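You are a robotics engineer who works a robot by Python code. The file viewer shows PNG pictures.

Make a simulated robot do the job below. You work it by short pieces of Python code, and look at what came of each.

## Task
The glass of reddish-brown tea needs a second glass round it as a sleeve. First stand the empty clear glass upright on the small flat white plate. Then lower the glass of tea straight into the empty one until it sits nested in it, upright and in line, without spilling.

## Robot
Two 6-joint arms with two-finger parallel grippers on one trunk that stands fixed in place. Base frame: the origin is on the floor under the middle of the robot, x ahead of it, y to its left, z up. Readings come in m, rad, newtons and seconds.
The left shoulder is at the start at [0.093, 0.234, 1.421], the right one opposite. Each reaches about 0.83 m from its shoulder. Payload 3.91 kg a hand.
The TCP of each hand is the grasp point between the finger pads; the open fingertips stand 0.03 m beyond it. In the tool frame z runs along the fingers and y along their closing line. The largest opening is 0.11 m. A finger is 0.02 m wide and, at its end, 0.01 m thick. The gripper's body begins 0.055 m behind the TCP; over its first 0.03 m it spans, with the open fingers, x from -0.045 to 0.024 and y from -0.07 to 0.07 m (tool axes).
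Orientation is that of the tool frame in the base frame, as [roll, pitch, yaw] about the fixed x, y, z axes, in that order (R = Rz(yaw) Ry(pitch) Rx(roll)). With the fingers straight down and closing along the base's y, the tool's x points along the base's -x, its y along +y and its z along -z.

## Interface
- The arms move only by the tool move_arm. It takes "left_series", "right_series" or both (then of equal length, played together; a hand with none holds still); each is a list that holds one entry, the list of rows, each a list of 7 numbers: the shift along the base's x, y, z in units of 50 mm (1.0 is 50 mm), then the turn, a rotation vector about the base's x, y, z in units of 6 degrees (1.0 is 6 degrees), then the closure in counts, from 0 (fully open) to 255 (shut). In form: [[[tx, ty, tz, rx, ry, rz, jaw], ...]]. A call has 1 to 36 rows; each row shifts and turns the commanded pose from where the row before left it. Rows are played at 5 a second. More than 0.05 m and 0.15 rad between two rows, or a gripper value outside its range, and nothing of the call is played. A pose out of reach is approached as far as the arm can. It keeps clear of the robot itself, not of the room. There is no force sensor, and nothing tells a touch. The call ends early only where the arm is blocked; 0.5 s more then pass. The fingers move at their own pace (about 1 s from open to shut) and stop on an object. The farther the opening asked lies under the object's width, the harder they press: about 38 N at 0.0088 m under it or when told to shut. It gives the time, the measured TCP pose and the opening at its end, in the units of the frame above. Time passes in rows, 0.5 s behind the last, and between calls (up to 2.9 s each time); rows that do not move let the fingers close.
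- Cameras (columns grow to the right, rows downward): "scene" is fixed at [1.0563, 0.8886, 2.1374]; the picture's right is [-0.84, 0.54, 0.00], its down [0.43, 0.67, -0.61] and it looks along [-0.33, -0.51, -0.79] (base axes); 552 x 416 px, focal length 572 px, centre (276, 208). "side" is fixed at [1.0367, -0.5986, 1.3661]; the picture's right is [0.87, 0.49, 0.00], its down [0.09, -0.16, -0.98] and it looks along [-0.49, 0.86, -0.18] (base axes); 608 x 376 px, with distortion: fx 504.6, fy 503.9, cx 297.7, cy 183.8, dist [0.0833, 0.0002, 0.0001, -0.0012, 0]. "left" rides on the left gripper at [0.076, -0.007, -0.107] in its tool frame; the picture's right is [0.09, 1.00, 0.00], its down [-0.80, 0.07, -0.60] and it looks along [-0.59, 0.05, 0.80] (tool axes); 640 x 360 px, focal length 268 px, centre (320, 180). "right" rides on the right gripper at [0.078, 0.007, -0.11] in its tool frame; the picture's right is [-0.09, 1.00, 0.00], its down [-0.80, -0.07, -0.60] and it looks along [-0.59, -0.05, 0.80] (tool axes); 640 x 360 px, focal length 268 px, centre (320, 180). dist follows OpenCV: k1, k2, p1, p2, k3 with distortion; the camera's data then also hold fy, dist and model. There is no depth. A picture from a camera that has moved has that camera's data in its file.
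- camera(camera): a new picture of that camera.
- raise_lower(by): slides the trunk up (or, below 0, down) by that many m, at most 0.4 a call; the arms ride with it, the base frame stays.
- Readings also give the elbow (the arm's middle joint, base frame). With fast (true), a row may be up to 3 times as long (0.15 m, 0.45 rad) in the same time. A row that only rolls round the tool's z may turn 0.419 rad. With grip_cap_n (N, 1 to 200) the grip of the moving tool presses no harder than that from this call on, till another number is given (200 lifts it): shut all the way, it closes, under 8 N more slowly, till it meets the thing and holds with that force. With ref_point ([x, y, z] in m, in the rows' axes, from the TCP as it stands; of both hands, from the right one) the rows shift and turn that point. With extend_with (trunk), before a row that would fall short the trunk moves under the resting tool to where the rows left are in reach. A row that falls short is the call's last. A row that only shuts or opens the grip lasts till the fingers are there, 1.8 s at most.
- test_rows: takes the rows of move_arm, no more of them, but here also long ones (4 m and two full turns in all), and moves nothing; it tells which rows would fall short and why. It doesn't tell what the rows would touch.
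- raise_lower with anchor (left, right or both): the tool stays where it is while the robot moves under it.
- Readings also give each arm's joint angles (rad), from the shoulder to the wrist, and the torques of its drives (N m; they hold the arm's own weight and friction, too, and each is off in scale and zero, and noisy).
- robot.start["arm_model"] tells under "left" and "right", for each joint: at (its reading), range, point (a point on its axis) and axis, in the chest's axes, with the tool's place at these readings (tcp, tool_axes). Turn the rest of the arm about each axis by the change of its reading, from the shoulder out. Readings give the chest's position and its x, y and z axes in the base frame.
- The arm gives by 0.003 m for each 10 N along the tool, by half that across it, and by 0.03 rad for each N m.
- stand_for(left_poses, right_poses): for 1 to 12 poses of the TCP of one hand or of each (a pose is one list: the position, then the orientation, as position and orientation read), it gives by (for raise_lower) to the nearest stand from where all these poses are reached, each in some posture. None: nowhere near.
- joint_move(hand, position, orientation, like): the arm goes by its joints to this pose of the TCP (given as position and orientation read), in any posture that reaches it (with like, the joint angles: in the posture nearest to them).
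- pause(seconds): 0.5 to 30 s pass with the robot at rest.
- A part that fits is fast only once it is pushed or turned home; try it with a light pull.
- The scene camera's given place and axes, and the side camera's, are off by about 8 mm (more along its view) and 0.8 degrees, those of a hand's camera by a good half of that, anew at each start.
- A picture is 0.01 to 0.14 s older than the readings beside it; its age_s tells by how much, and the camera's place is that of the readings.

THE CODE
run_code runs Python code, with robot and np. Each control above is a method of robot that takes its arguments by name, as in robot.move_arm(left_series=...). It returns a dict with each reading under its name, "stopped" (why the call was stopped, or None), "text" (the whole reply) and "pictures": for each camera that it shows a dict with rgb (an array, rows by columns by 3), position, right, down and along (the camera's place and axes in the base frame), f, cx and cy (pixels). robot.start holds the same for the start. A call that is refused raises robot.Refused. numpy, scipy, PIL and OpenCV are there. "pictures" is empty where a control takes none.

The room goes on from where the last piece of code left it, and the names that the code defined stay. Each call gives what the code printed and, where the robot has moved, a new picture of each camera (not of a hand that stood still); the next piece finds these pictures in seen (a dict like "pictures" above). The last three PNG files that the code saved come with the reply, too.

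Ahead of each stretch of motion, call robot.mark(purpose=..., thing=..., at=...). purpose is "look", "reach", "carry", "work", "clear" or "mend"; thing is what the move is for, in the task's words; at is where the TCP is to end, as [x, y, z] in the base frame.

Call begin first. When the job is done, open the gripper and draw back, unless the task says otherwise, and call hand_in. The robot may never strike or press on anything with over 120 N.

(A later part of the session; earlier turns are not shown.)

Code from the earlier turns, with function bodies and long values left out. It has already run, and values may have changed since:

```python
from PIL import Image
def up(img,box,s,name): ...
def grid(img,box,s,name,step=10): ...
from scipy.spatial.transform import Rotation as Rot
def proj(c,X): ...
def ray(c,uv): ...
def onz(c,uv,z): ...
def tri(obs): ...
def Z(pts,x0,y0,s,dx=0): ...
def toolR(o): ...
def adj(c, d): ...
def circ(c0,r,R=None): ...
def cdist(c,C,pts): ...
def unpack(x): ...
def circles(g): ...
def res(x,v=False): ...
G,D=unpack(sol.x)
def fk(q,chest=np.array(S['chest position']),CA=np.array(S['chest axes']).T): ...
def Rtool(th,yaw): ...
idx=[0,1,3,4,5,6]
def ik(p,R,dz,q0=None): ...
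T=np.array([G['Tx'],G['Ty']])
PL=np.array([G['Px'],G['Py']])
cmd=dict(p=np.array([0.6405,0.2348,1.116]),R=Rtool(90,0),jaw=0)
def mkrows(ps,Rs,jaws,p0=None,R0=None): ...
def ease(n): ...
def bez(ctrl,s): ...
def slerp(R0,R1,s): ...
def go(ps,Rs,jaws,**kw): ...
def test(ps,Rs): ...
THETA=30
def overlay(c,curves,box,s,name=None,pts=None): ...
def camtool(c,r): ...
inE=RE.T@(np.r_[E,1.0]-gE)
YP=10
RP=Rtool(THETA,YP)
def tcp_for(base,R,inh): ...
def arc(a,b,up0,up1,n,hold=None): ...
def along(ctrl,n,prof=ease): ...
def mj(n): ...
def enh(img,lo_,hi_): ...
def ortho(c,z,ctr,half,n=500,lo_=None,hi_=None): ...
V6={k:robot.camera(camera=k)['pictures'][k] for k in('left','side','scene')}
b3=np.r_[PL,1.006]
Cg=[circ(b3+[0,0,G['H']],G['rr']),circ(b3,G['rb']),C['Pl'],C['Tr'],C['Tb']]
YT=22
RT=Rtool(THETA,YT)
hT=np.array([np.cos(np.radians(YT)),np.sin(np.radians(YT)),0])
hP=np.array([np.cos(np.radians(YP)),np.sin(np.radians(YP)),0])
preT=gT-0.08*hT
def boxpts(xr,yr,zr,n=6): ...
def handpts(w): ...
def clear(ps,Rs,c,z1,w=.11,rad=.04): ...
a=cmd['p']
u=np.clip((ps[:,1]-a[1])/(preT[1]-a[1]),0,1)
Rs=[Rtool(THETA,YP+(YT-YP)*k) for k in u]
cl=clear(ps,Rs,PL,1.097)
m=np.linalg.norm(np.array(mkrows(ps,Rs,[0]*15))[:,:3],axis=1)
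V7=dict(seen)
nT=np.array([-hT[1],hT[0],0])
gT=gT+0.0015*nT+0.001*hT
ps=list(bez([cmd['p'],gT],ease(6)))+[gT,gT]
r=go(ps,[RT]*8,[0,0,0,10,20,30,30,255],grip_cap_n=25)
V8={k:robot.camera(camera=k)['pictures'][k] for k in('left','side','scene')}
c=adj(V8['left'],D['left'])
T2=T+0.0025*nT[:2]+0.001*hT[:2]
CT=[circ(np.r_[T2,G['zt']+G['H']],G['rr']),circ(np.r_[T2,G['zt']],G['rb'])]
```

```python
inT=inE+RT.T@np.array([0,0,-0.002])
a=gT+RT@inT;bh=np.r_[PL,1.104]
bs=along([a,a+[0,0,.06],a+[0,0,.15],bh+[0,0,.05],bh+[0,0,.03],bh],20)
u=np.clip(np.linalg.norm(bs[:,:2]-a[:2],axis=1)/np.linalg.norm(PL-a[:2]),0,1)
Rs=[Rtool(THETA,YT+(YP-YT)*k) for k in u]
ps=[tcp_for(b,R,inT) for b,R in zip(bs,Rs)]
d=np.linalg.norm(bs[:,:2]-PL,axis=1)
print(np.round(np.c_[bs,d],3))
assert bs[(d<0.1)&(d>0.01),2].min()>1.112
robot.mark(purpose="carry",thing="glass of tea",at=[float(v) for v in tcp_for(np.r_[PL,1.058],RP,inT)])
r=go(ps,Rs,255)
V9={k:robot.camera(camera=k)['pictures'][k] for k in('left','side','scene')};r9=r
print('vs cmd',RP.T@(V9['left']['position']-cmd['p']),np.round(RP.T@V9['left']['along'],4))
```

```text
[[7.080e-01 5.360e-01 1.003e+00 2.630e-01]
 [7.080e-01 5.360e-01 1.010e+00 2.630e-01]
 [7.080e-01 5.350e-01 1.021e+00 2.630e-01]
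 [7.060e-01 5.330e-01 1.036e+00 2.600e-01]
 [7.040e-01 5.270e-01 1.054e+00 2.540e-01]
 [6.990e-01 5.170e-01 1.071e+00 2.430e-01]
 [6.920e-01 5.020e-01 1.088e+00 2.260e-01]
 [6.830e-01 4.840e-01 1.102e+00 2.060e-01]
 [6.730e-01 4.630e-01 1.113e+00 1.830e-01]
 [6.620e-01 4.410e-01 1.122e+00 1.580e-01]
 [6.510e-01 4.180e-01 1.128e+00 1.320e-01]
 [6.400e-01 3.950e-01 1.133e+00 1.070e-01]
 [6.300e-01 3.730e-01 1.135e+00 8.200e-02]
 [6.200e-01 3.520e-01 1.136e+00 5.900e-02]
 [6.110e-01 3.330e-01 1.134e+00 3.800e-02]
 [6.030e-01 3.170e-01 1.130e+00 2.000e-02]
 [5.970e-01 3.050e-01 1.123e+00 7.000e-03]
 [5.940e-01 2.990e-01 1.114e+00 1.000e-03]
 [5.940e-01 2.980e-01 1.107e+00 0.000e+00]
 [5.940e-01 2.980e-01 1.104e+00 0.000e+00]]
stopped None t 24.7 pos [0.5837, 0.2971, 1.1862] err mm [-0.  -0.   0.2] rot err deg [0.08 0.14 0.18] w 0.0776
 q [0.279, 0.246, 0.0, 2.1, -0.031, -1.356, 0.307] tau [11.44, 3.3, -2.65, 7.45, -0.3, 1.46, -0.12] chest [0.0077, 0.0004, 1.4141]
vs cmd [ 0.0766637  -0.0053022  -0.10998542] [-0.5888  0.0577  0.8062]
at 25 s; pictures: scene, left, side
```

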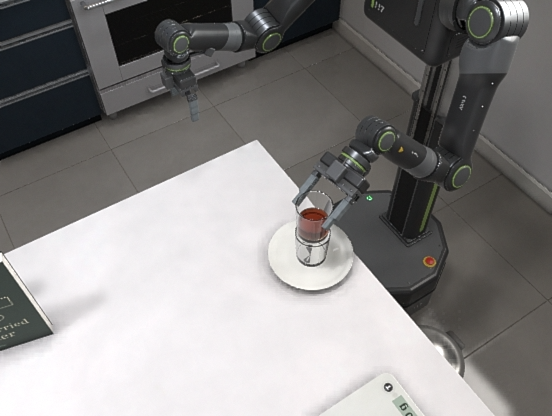

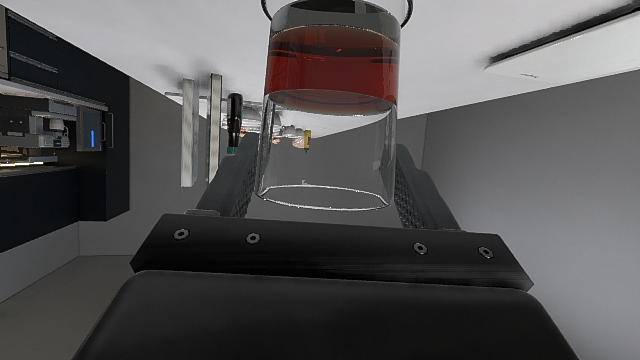

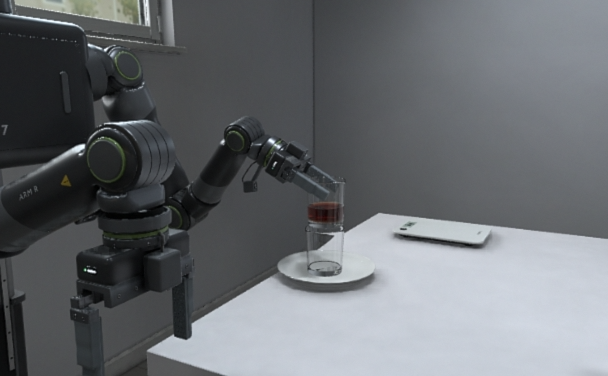

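```python
def avg(k,n=6):
    ims=[robot.camera(camera=k)['pictures'][k] for i in range(n)];c=dict(ims[0]);c['rgb']=np.mean([i['rgb'] for i in ims],0).round().astype(np.uint8);return c
V9={k:avg(k,4) for k in('left','side','scene')}
Ch=[circ(b3+[0,0,G['H']],G['rr']),circ(bh,G['rb']),circ(bh+[0,0,G['H']],G['rr']),circ(b3,G['rb'])]
c=adj(V9['left'],D['left'])
Image.fromarray(np.vstack([overlay(c,Ch[:3],(245,0,425,70),8),grid(c['rgb'],(245,0,425,70),8,None)])).save('a.png')
c=adj(V9['side'],D['side'])
Image.fromarray(np.hstack([overlay(c,Ch,(295,170,357,282),10),grid(c['rgb'],(295,170,357,282),10,None)])).save('b.png')
c=adj(V9['scene'],D['scene'])
Image.fromarray(np.hstack([overlay(c,Ch,(285,185,345,272),12),grid(c['rgb'],(285,185,345,272),12,None)])).save('c.png')
```

```text
at 25 s; pictures: a.png, b.png, c.png
```

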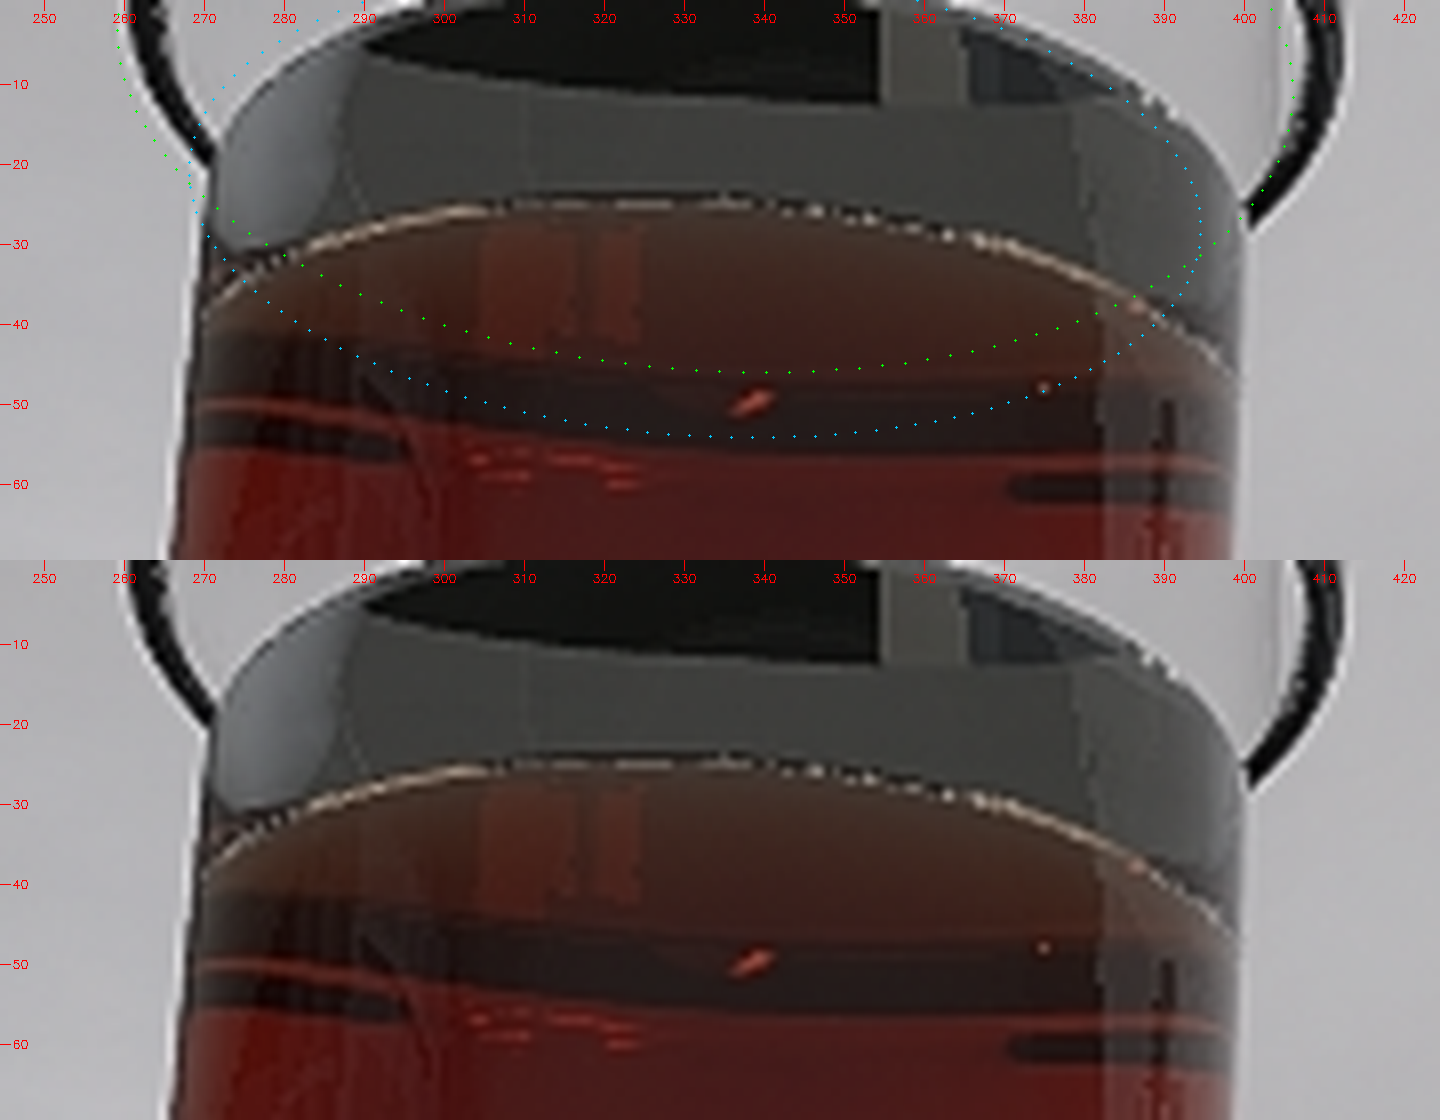

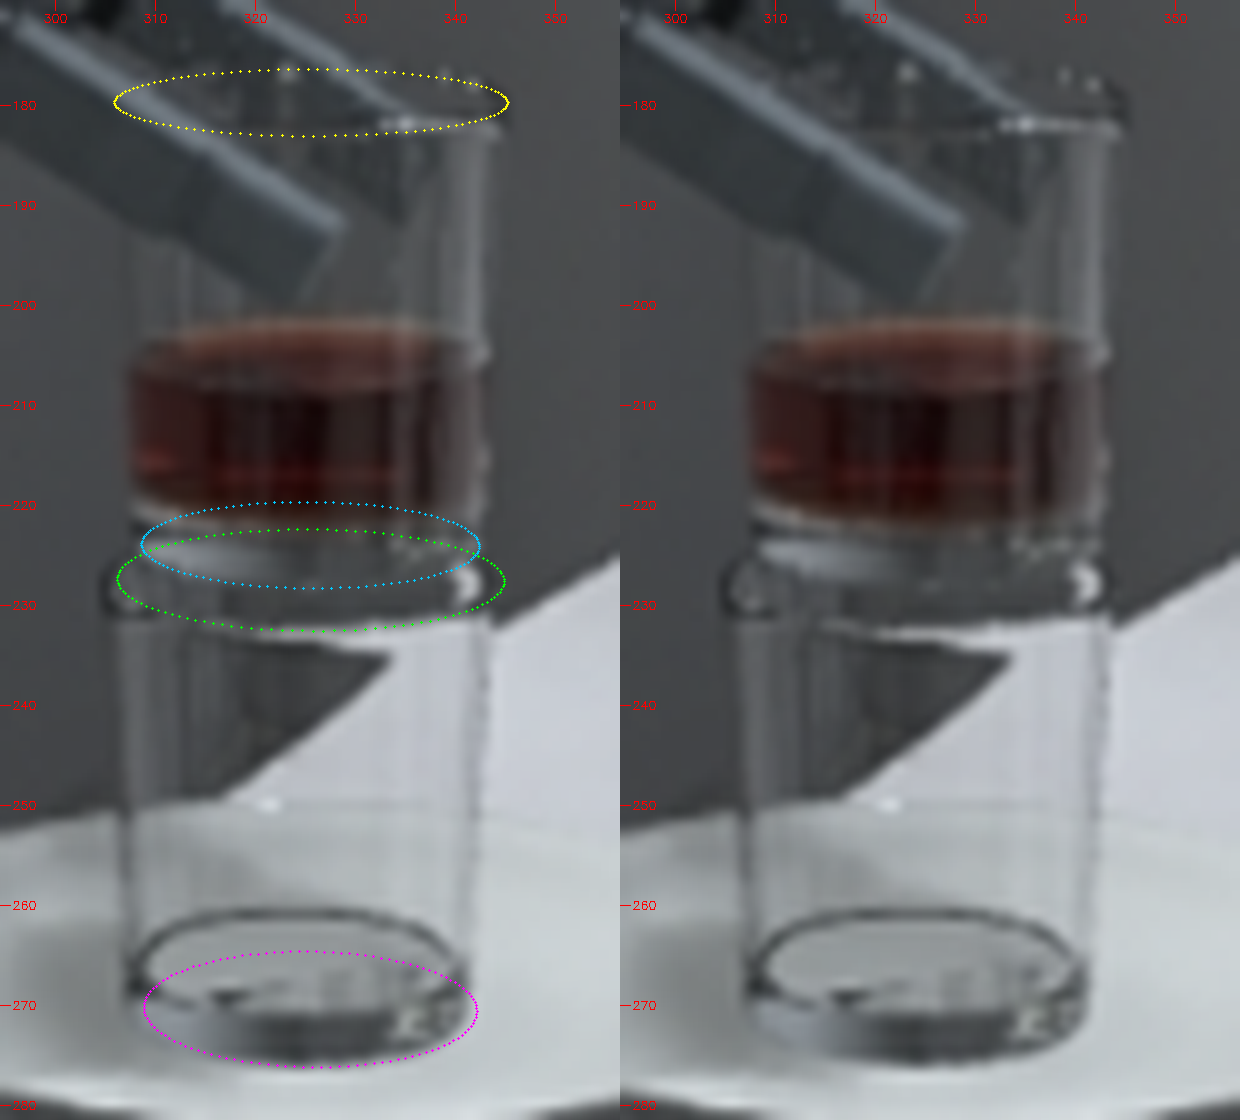

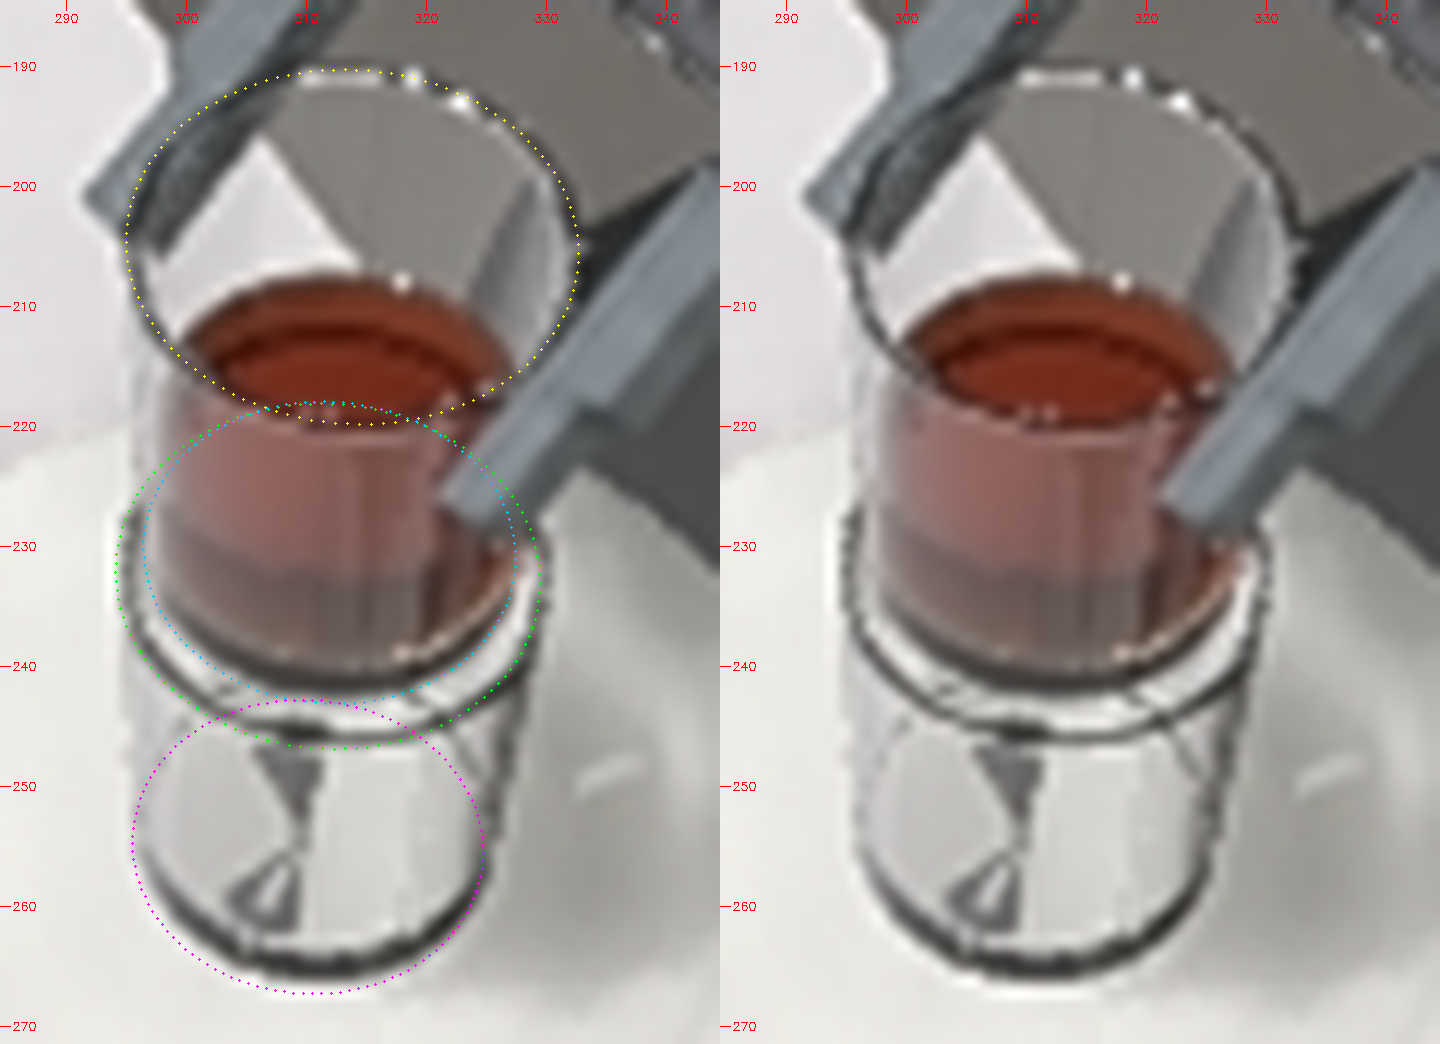

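```python
tgt=cmd['p']-0.002*hP+[0,0,-0.0045]
r=go(list(bez([cmd['p'],tgt],ease(3))),[RP]*3,255)
V10={k:avg(k,4) for k in('left','side','scene')};r10=r
print('cam moved',V10['left']['position']-V9['left']['position'],np.round(RP.T@V10['left']['along'],4))
bo=b3-0.002*hP;bt=bh-0.002*hP+[0,0,-.0045]
def show(V,bt):
    Ch=[circ(bo+[0,0,G['H']],G['rr']),circ(bt,G['rb']),circ(bt+[0,0,G['H']],G['rr']),circ(bo,G['rb'])]
    c=adj(V['left'],D['left'])
    Image.fromarray(np.vstack([overlay(c,Ch[:3],(245,0,425,70),8),grid(c['rgb'],(245,0,425,70),8,None)])).save('a.png')
    c=adj(V['side'],D['side'])
    Image.fromarray(np.hstack([overlay(c,Ch,(295,170,357,282),10),grid(c['rgb'],(295,170,357,282),10,None)])).save('b.png')
    c=adj(V['scene'],D['scene'])
    Image.fromarray(np.hstack([overlay(c,Ch,(285,185,345,272),12),grid(c['rgb'],(285,185,345,272),12,None)])).save('c.png')
show(V10,bt)
```

```text
stopped None t 25.7 pos [0.5818, 0.2956, 1.1805] err mm [ 0.  -1.2 -1. ] rot err deg [0.08 0.14 0.24] w 0.0776
 q [0.264, 0.237, 0.0, 2.1, -0.038, -1.342, 0.304] tau [12.03, 2.51, -3.16, 7.03, -0.36, 1.48, -0.16] chest [0.0077, 0.0004, 1.4141]
cam moved [-0.0018 -0.0023 -0.0038] [-0.5894  0.0565  0.8059]
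at 26 s; pictures: scene, left, side, a.png, b.png, c.png
```

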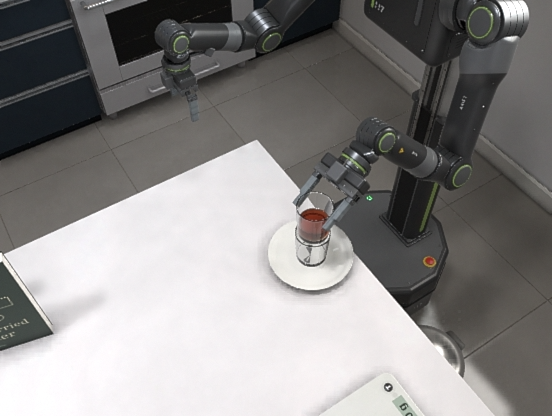

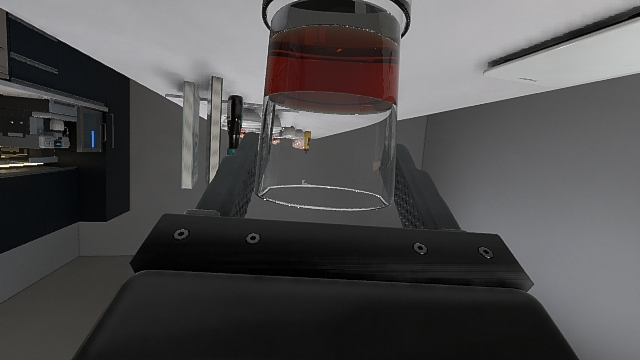

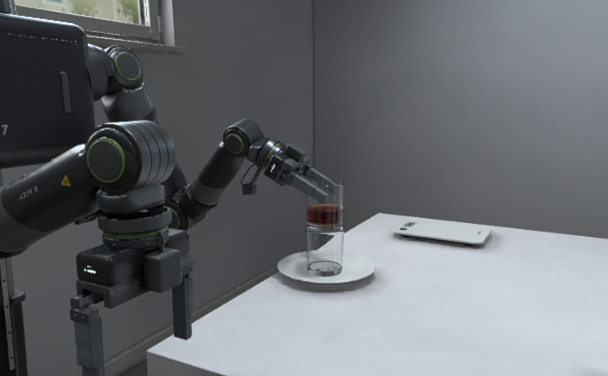

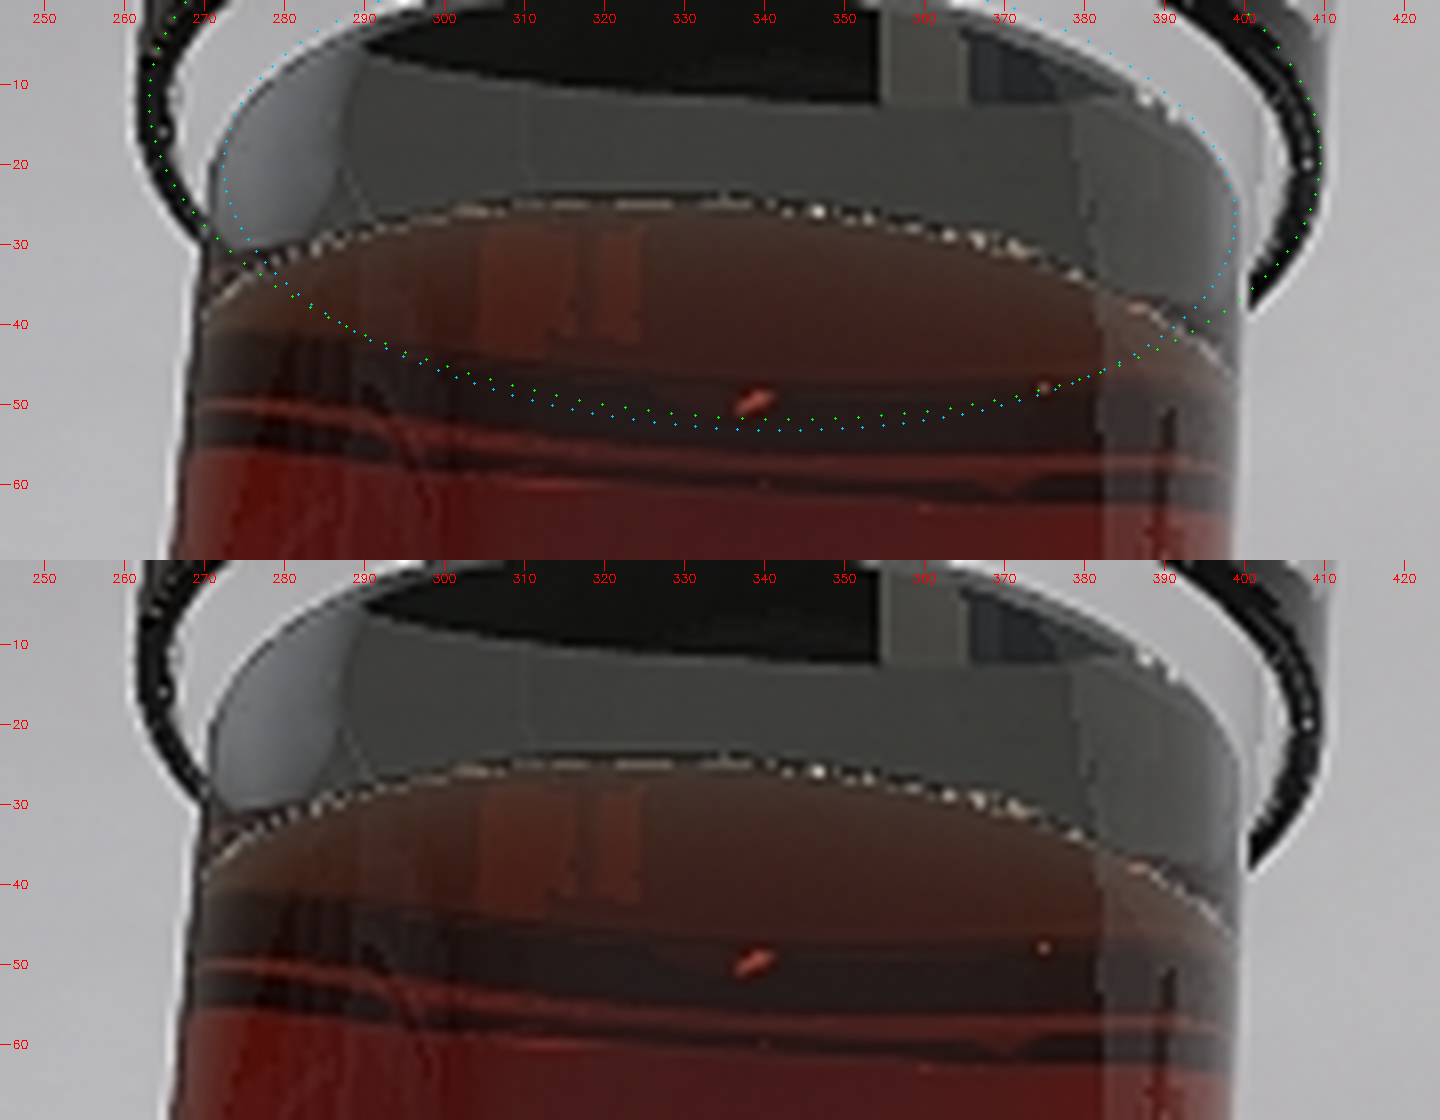

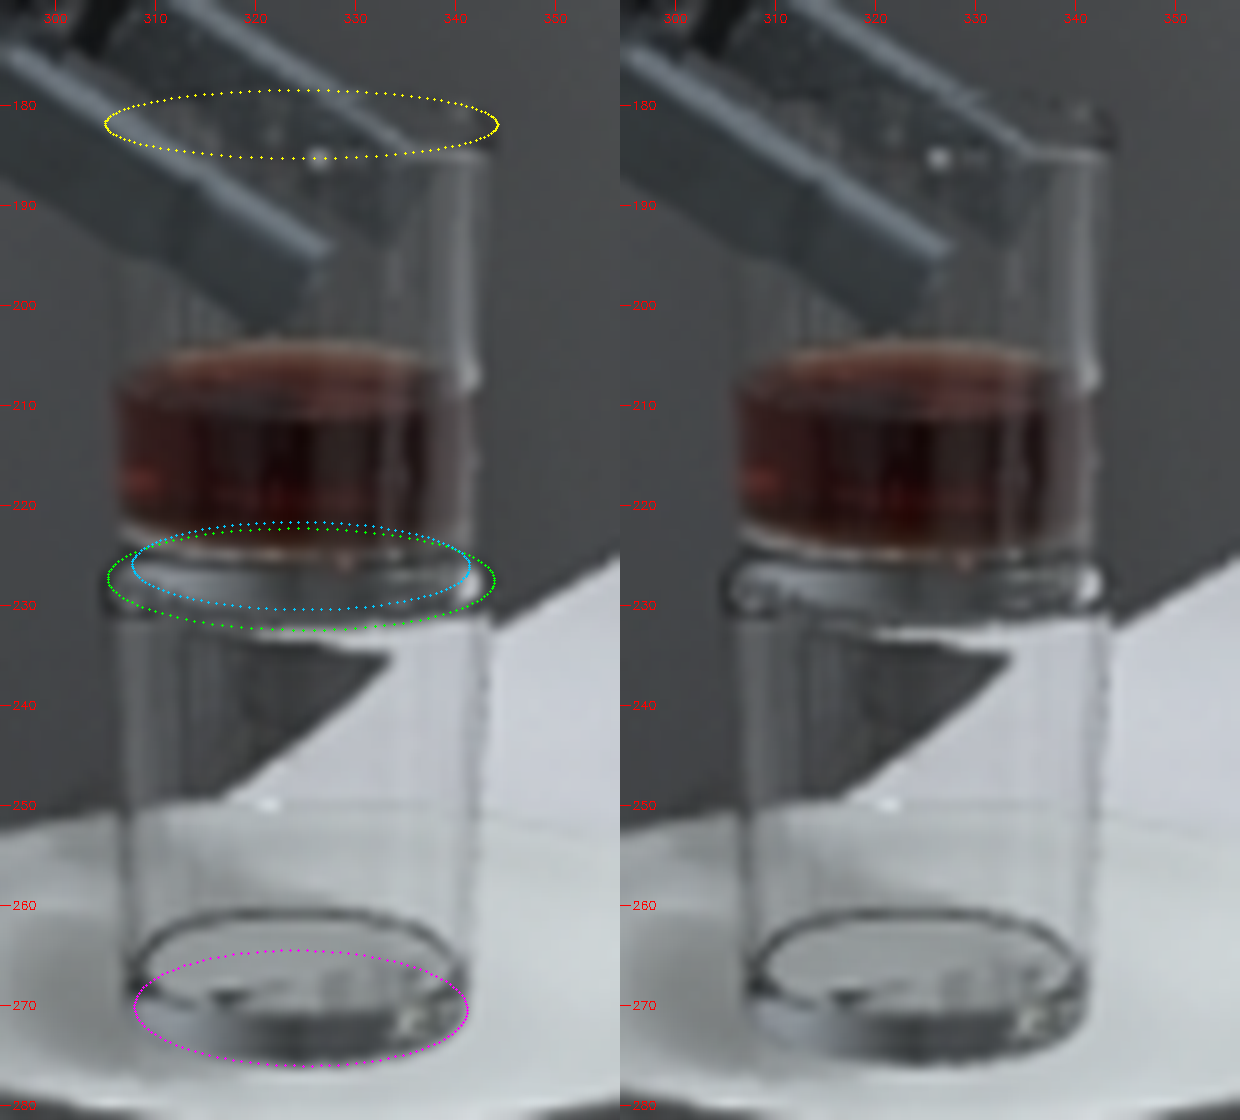

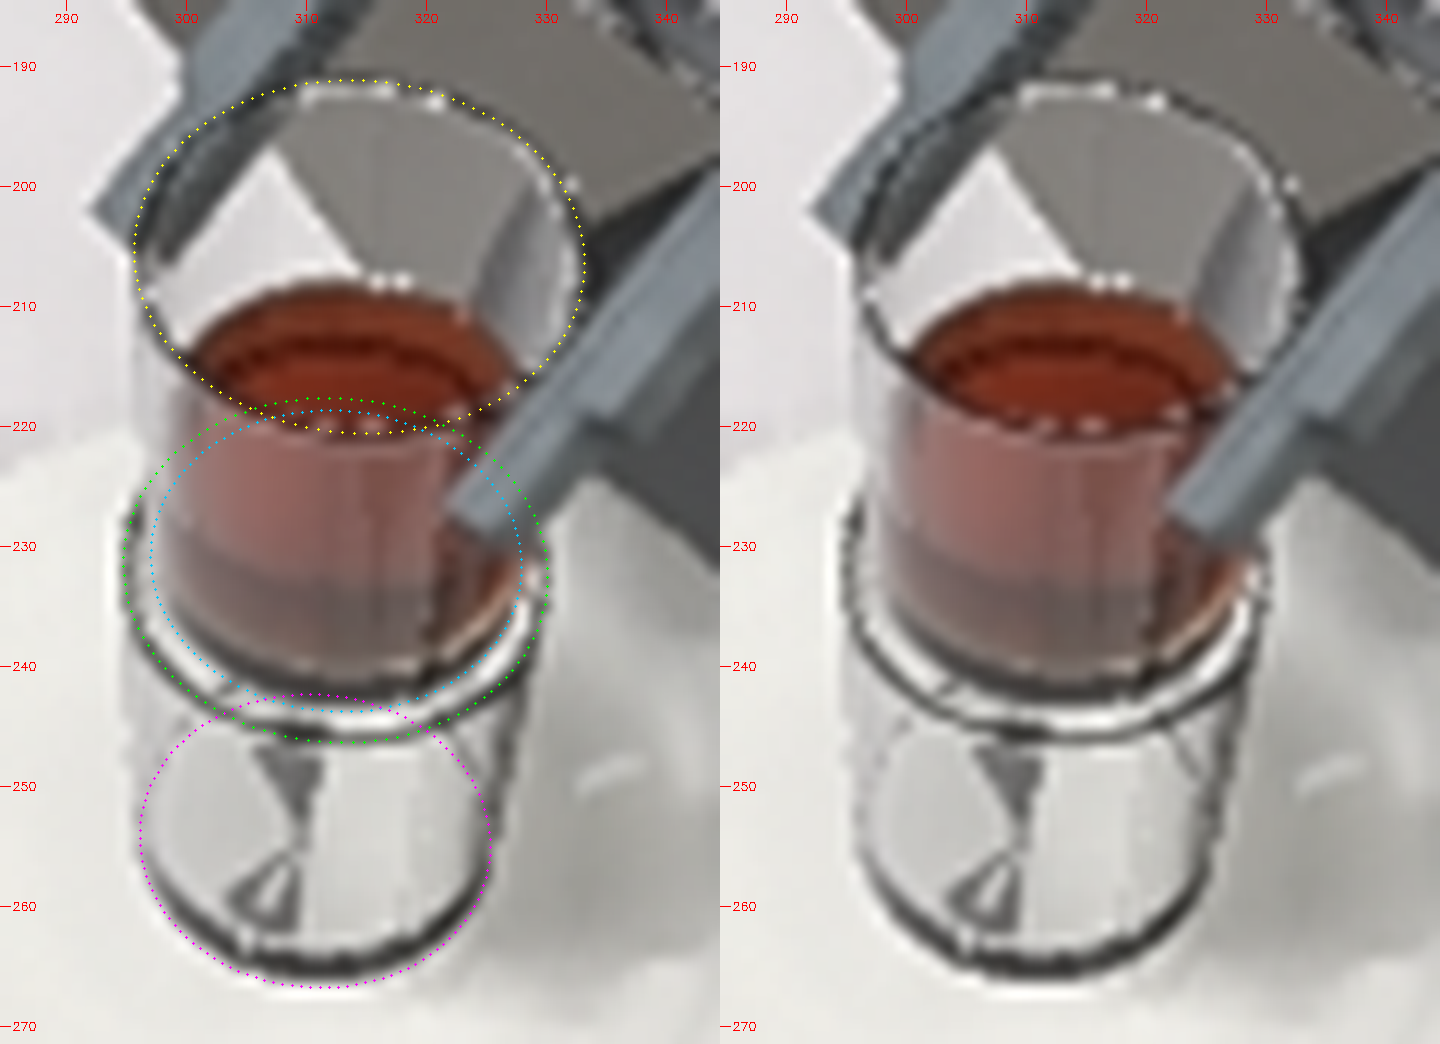

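```python
tgt=cmd['p']+0.0004*hP+[0,0,-0.034]
r=go(list(bez([cmd['p'],tgt],ease(10))),[RP]*10,255)
V11={k:avg(k,3) for k in('left','side','scene')};r11=r
print('cam moved',V11['left']['position']-V10['left']['position'],np.round(RP.T@V11['left']['along'],4))
bt=bt+[0,0,-.034]
show(V11,bt)
Image.fromarray(np.hstack([grid(V['left']['rgb'],(235,0,435,220),4,None) for V in(V10,V11)])).save('a.png')
```

```text
stopped None t 28.0 pos [0.5788, 0.2944, 1.1576] err mm [-3.4 -2.4 10.1] rot err deg [ 0.61 -0.99  0.21] w 0.0775
 q [0.216, 0.201, 0.0, 2.047, -0.072, -1.223, 0.288] tau [2.31, 0.07, -2.8, 0.18, 0.91, -1.45, -0.09] chest [0.0023, -0.0011, 1.4141]
cam moved [-1.00e-04  1.00e-04 -2.73e-02] [-0.6059  0.0568  0.7936]
at 28 s; pictures: scene, left, side, b.png, c.png, a.png
```

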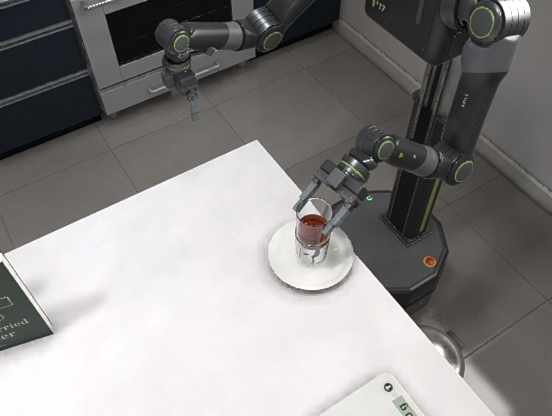

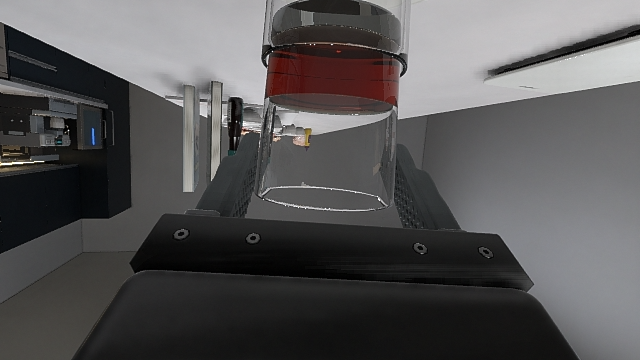

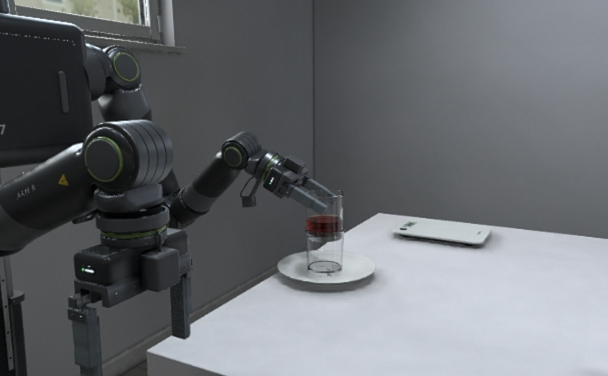

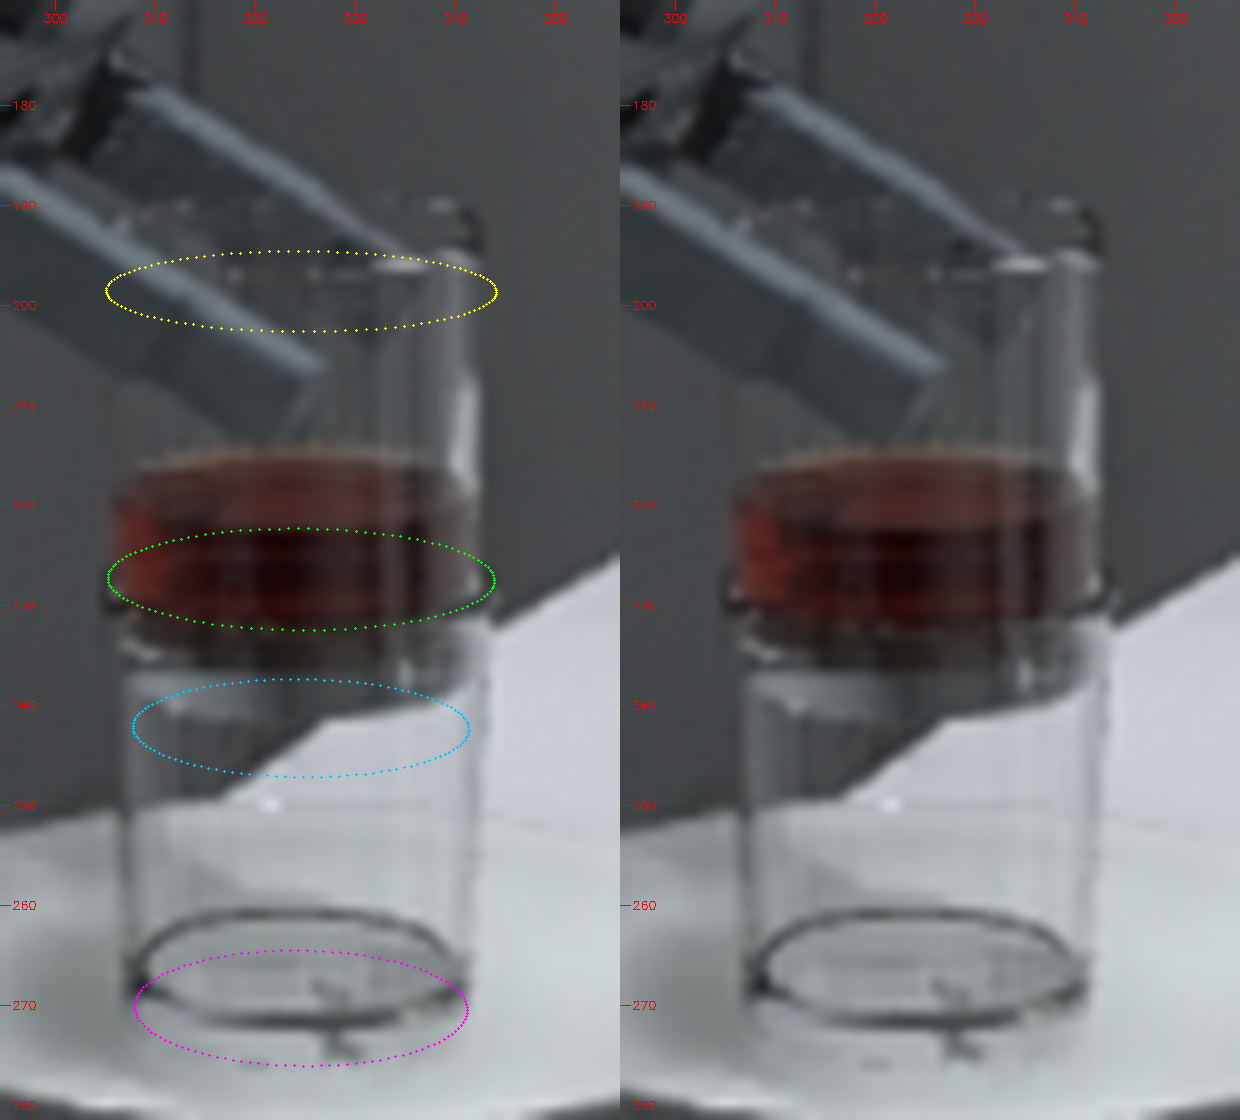

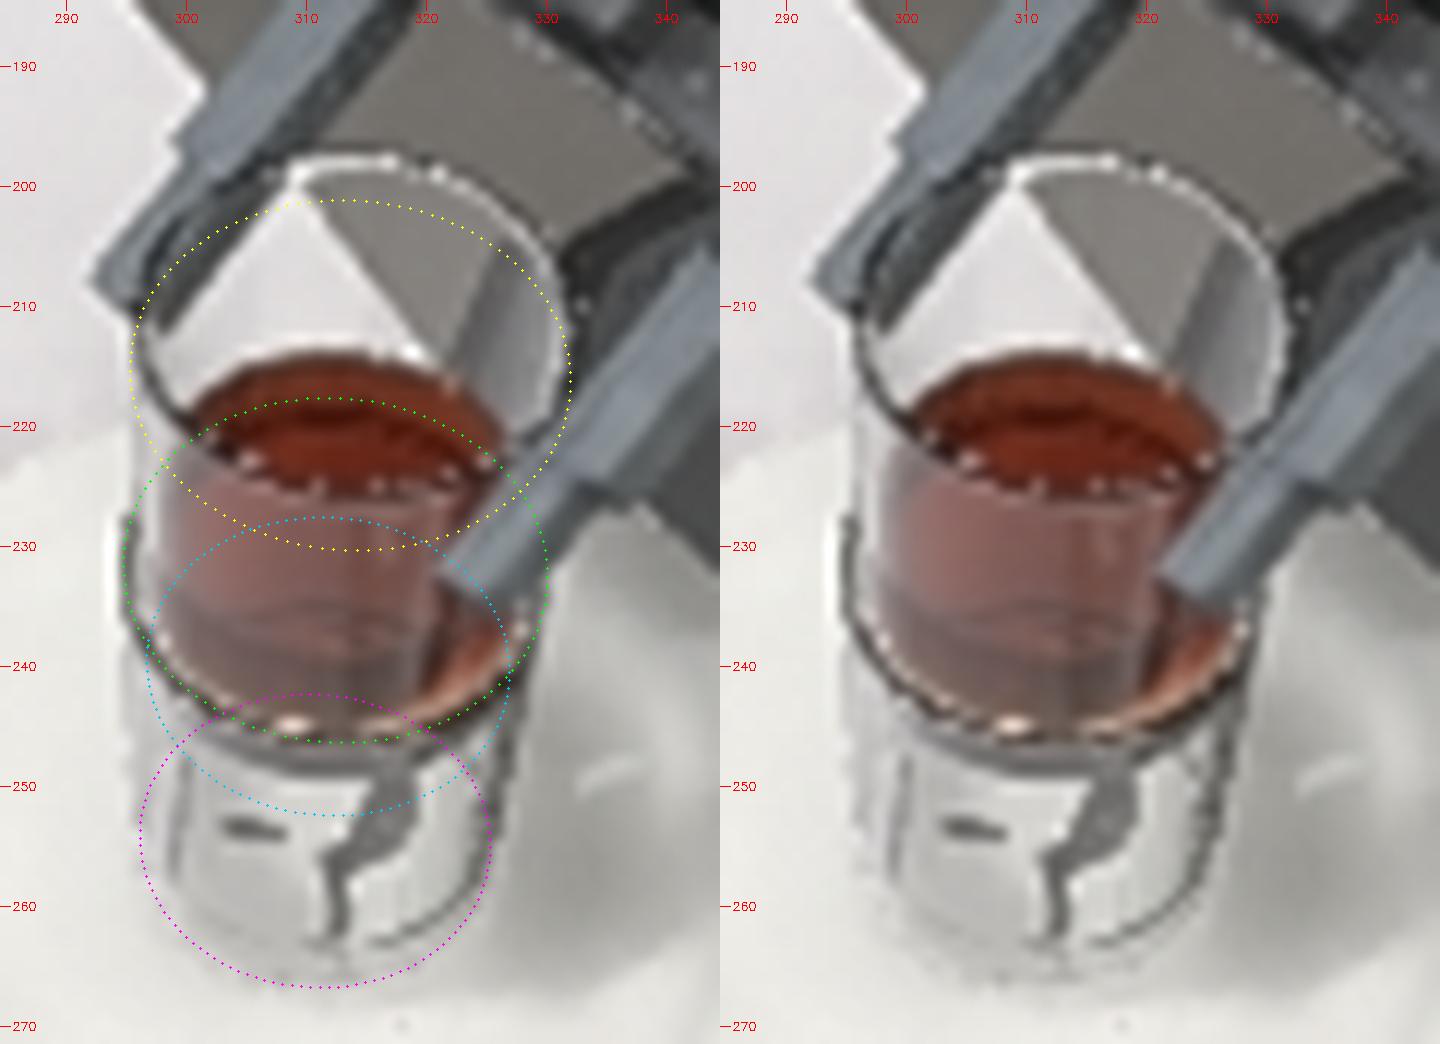

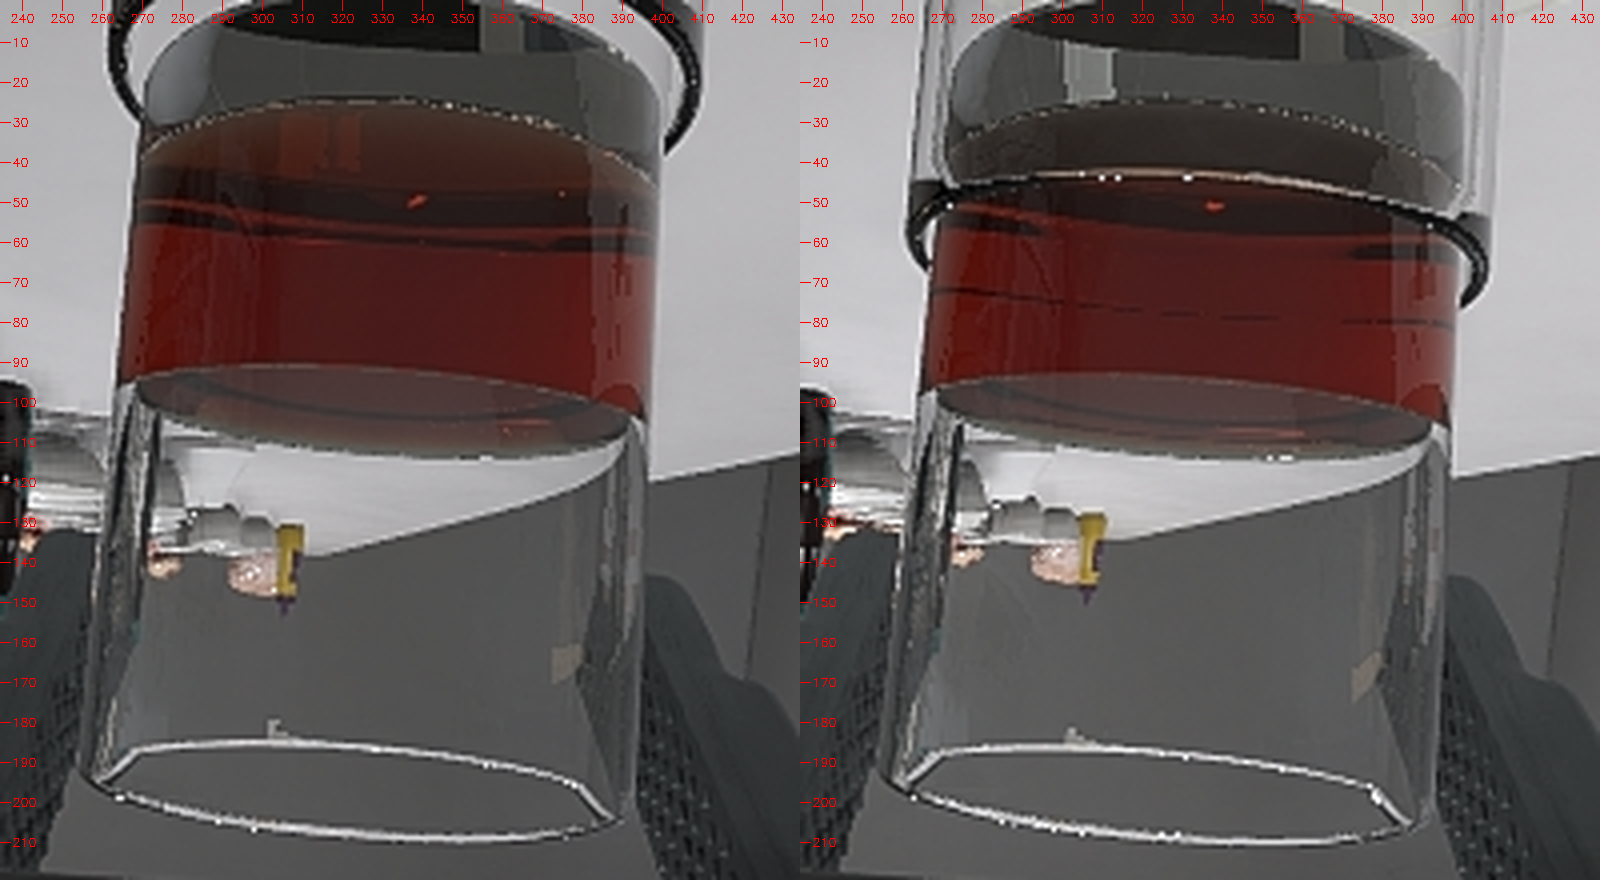

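```python
def jac(q,pt_tool):
    p0,R0,_=fk(q);J=[]
    for i in idx:
        qq=np.array(q,float);qq[i]+=1e-5;p,R,_=fk(qq)
        J.append(np.r_[(p+R@pt_tool-p0-R0@pt_tool),Rot.from_matrix(R@R0.T).as_rotvec()]/1e-5)
    return np.array(J).T
t0=(np.array(r9['left_joint torques'])+np.array(r10['left_joint torques']))/2
dt=(np.array(r11['left_joint torques'])-t0)[idx]
J=jac(r11['left_joint angles'],inT+RP.T@[0,0,.01])
print('F only',np.linalg.lstsq(J[:3].T,-dt,rcond=None)[:2]);print('wrench',np.round(np.linalg.solve(J.T,-dt),2))
# silhouette of the glasses in the hand camera
a=grid(V11['left']['rgb'],(250,0,290,110),9,None,5);b=grid(V11['left']['rgb'],(380,0,420,110),9,None,5)
a2=grid(V10['left']['rgb'],(250,0,290,110),9,None,5);b2_=grid(V10['left']['rgb'],(380,0,420,110),9,None,5)
Image.fromarray(np.hstack([a,b,a2,b2_])).save('a.png')
```

```text
F only (array([ 1.69314633,  2.53140295, 18.1900016 ]), array([0.2536227]))
wrench [ 1.98  3.79 19.98 -0.46  0.75 -0.28]
at 28 s; pictures: a.png
```

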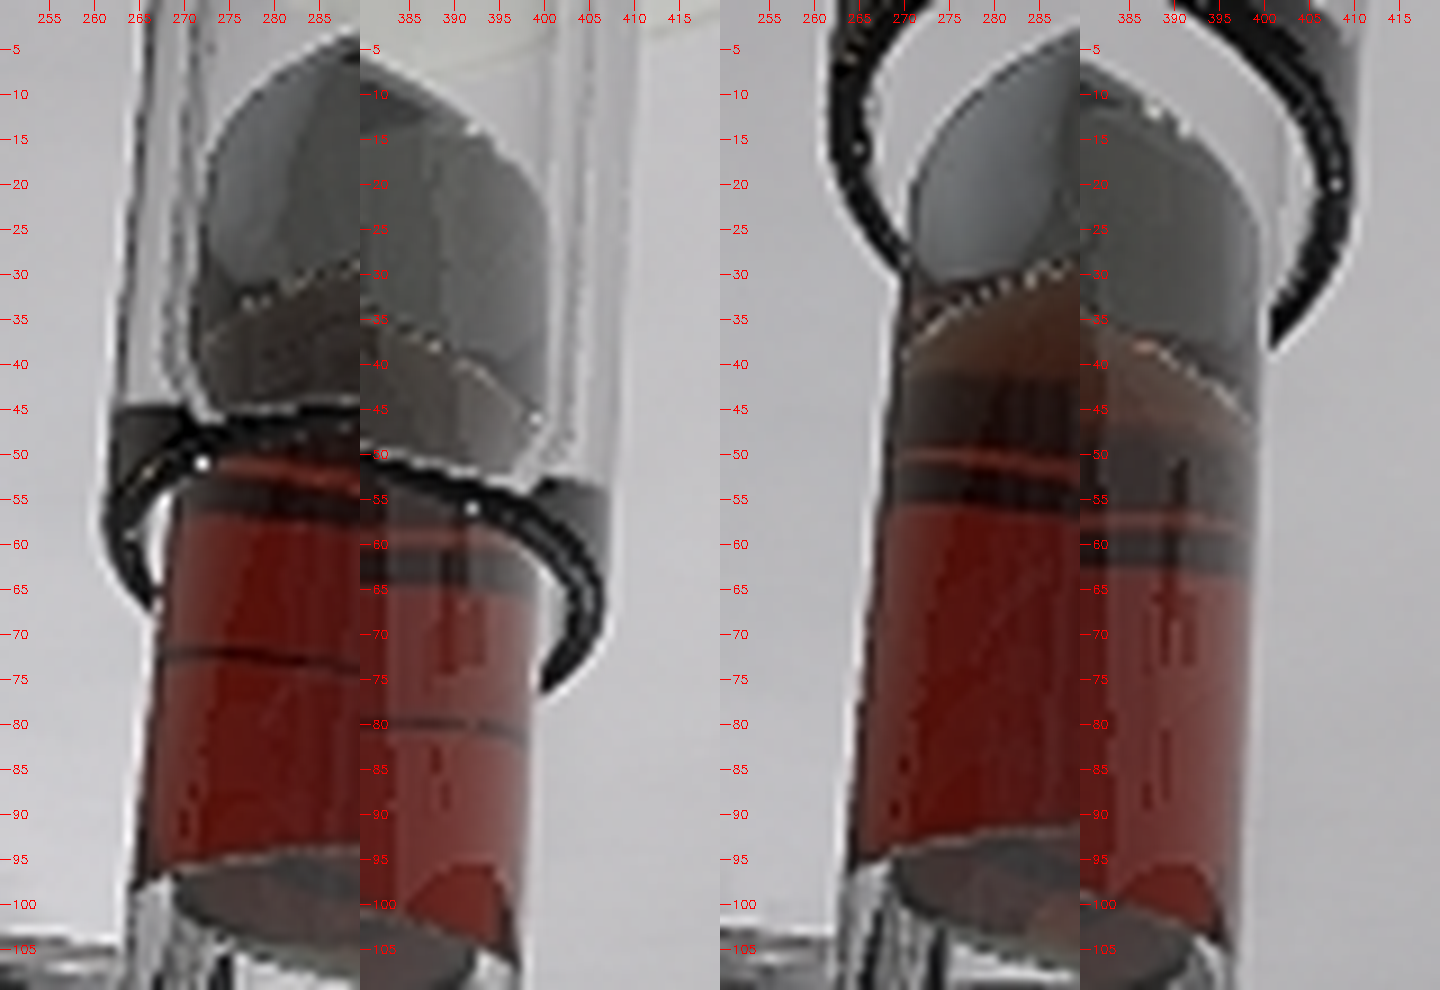

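```python
tgt=cmd['p']+[0,0,0.009]
r=go(list(bez([cmd['p'],tgt],ease(3))),[RP]*3,255)
V12={k:avg(k,3) for k in('left','side','scene')};r12=r
bt=np.r_[bo[:2],1.076]
show(V12,bt)
Image.fromarray(np.hstack([grid(V['left']['rgb'],(235,0,435,220),4,None) for V in(V11,V12)])).save('a.png')
```

```text
stopped None t 28.8 pos [0.5814, 0.2951, 1.1581] err mm [-0.8 -1.7  1.6] rot err deg [ 0.37 -0.04  0.34] w 0.0775
 q [0.222, 0.208, 0.0, 2.058, -0.065, -1.253, 0.29] tau [9.89, 2.74, -2.6, 6.1, -0.03, 0.59, -0.02] chest [0.0059, 0.0001, 1.4143]
at 29 s; pictures: scene, side, b.png, c.png, a.png
```

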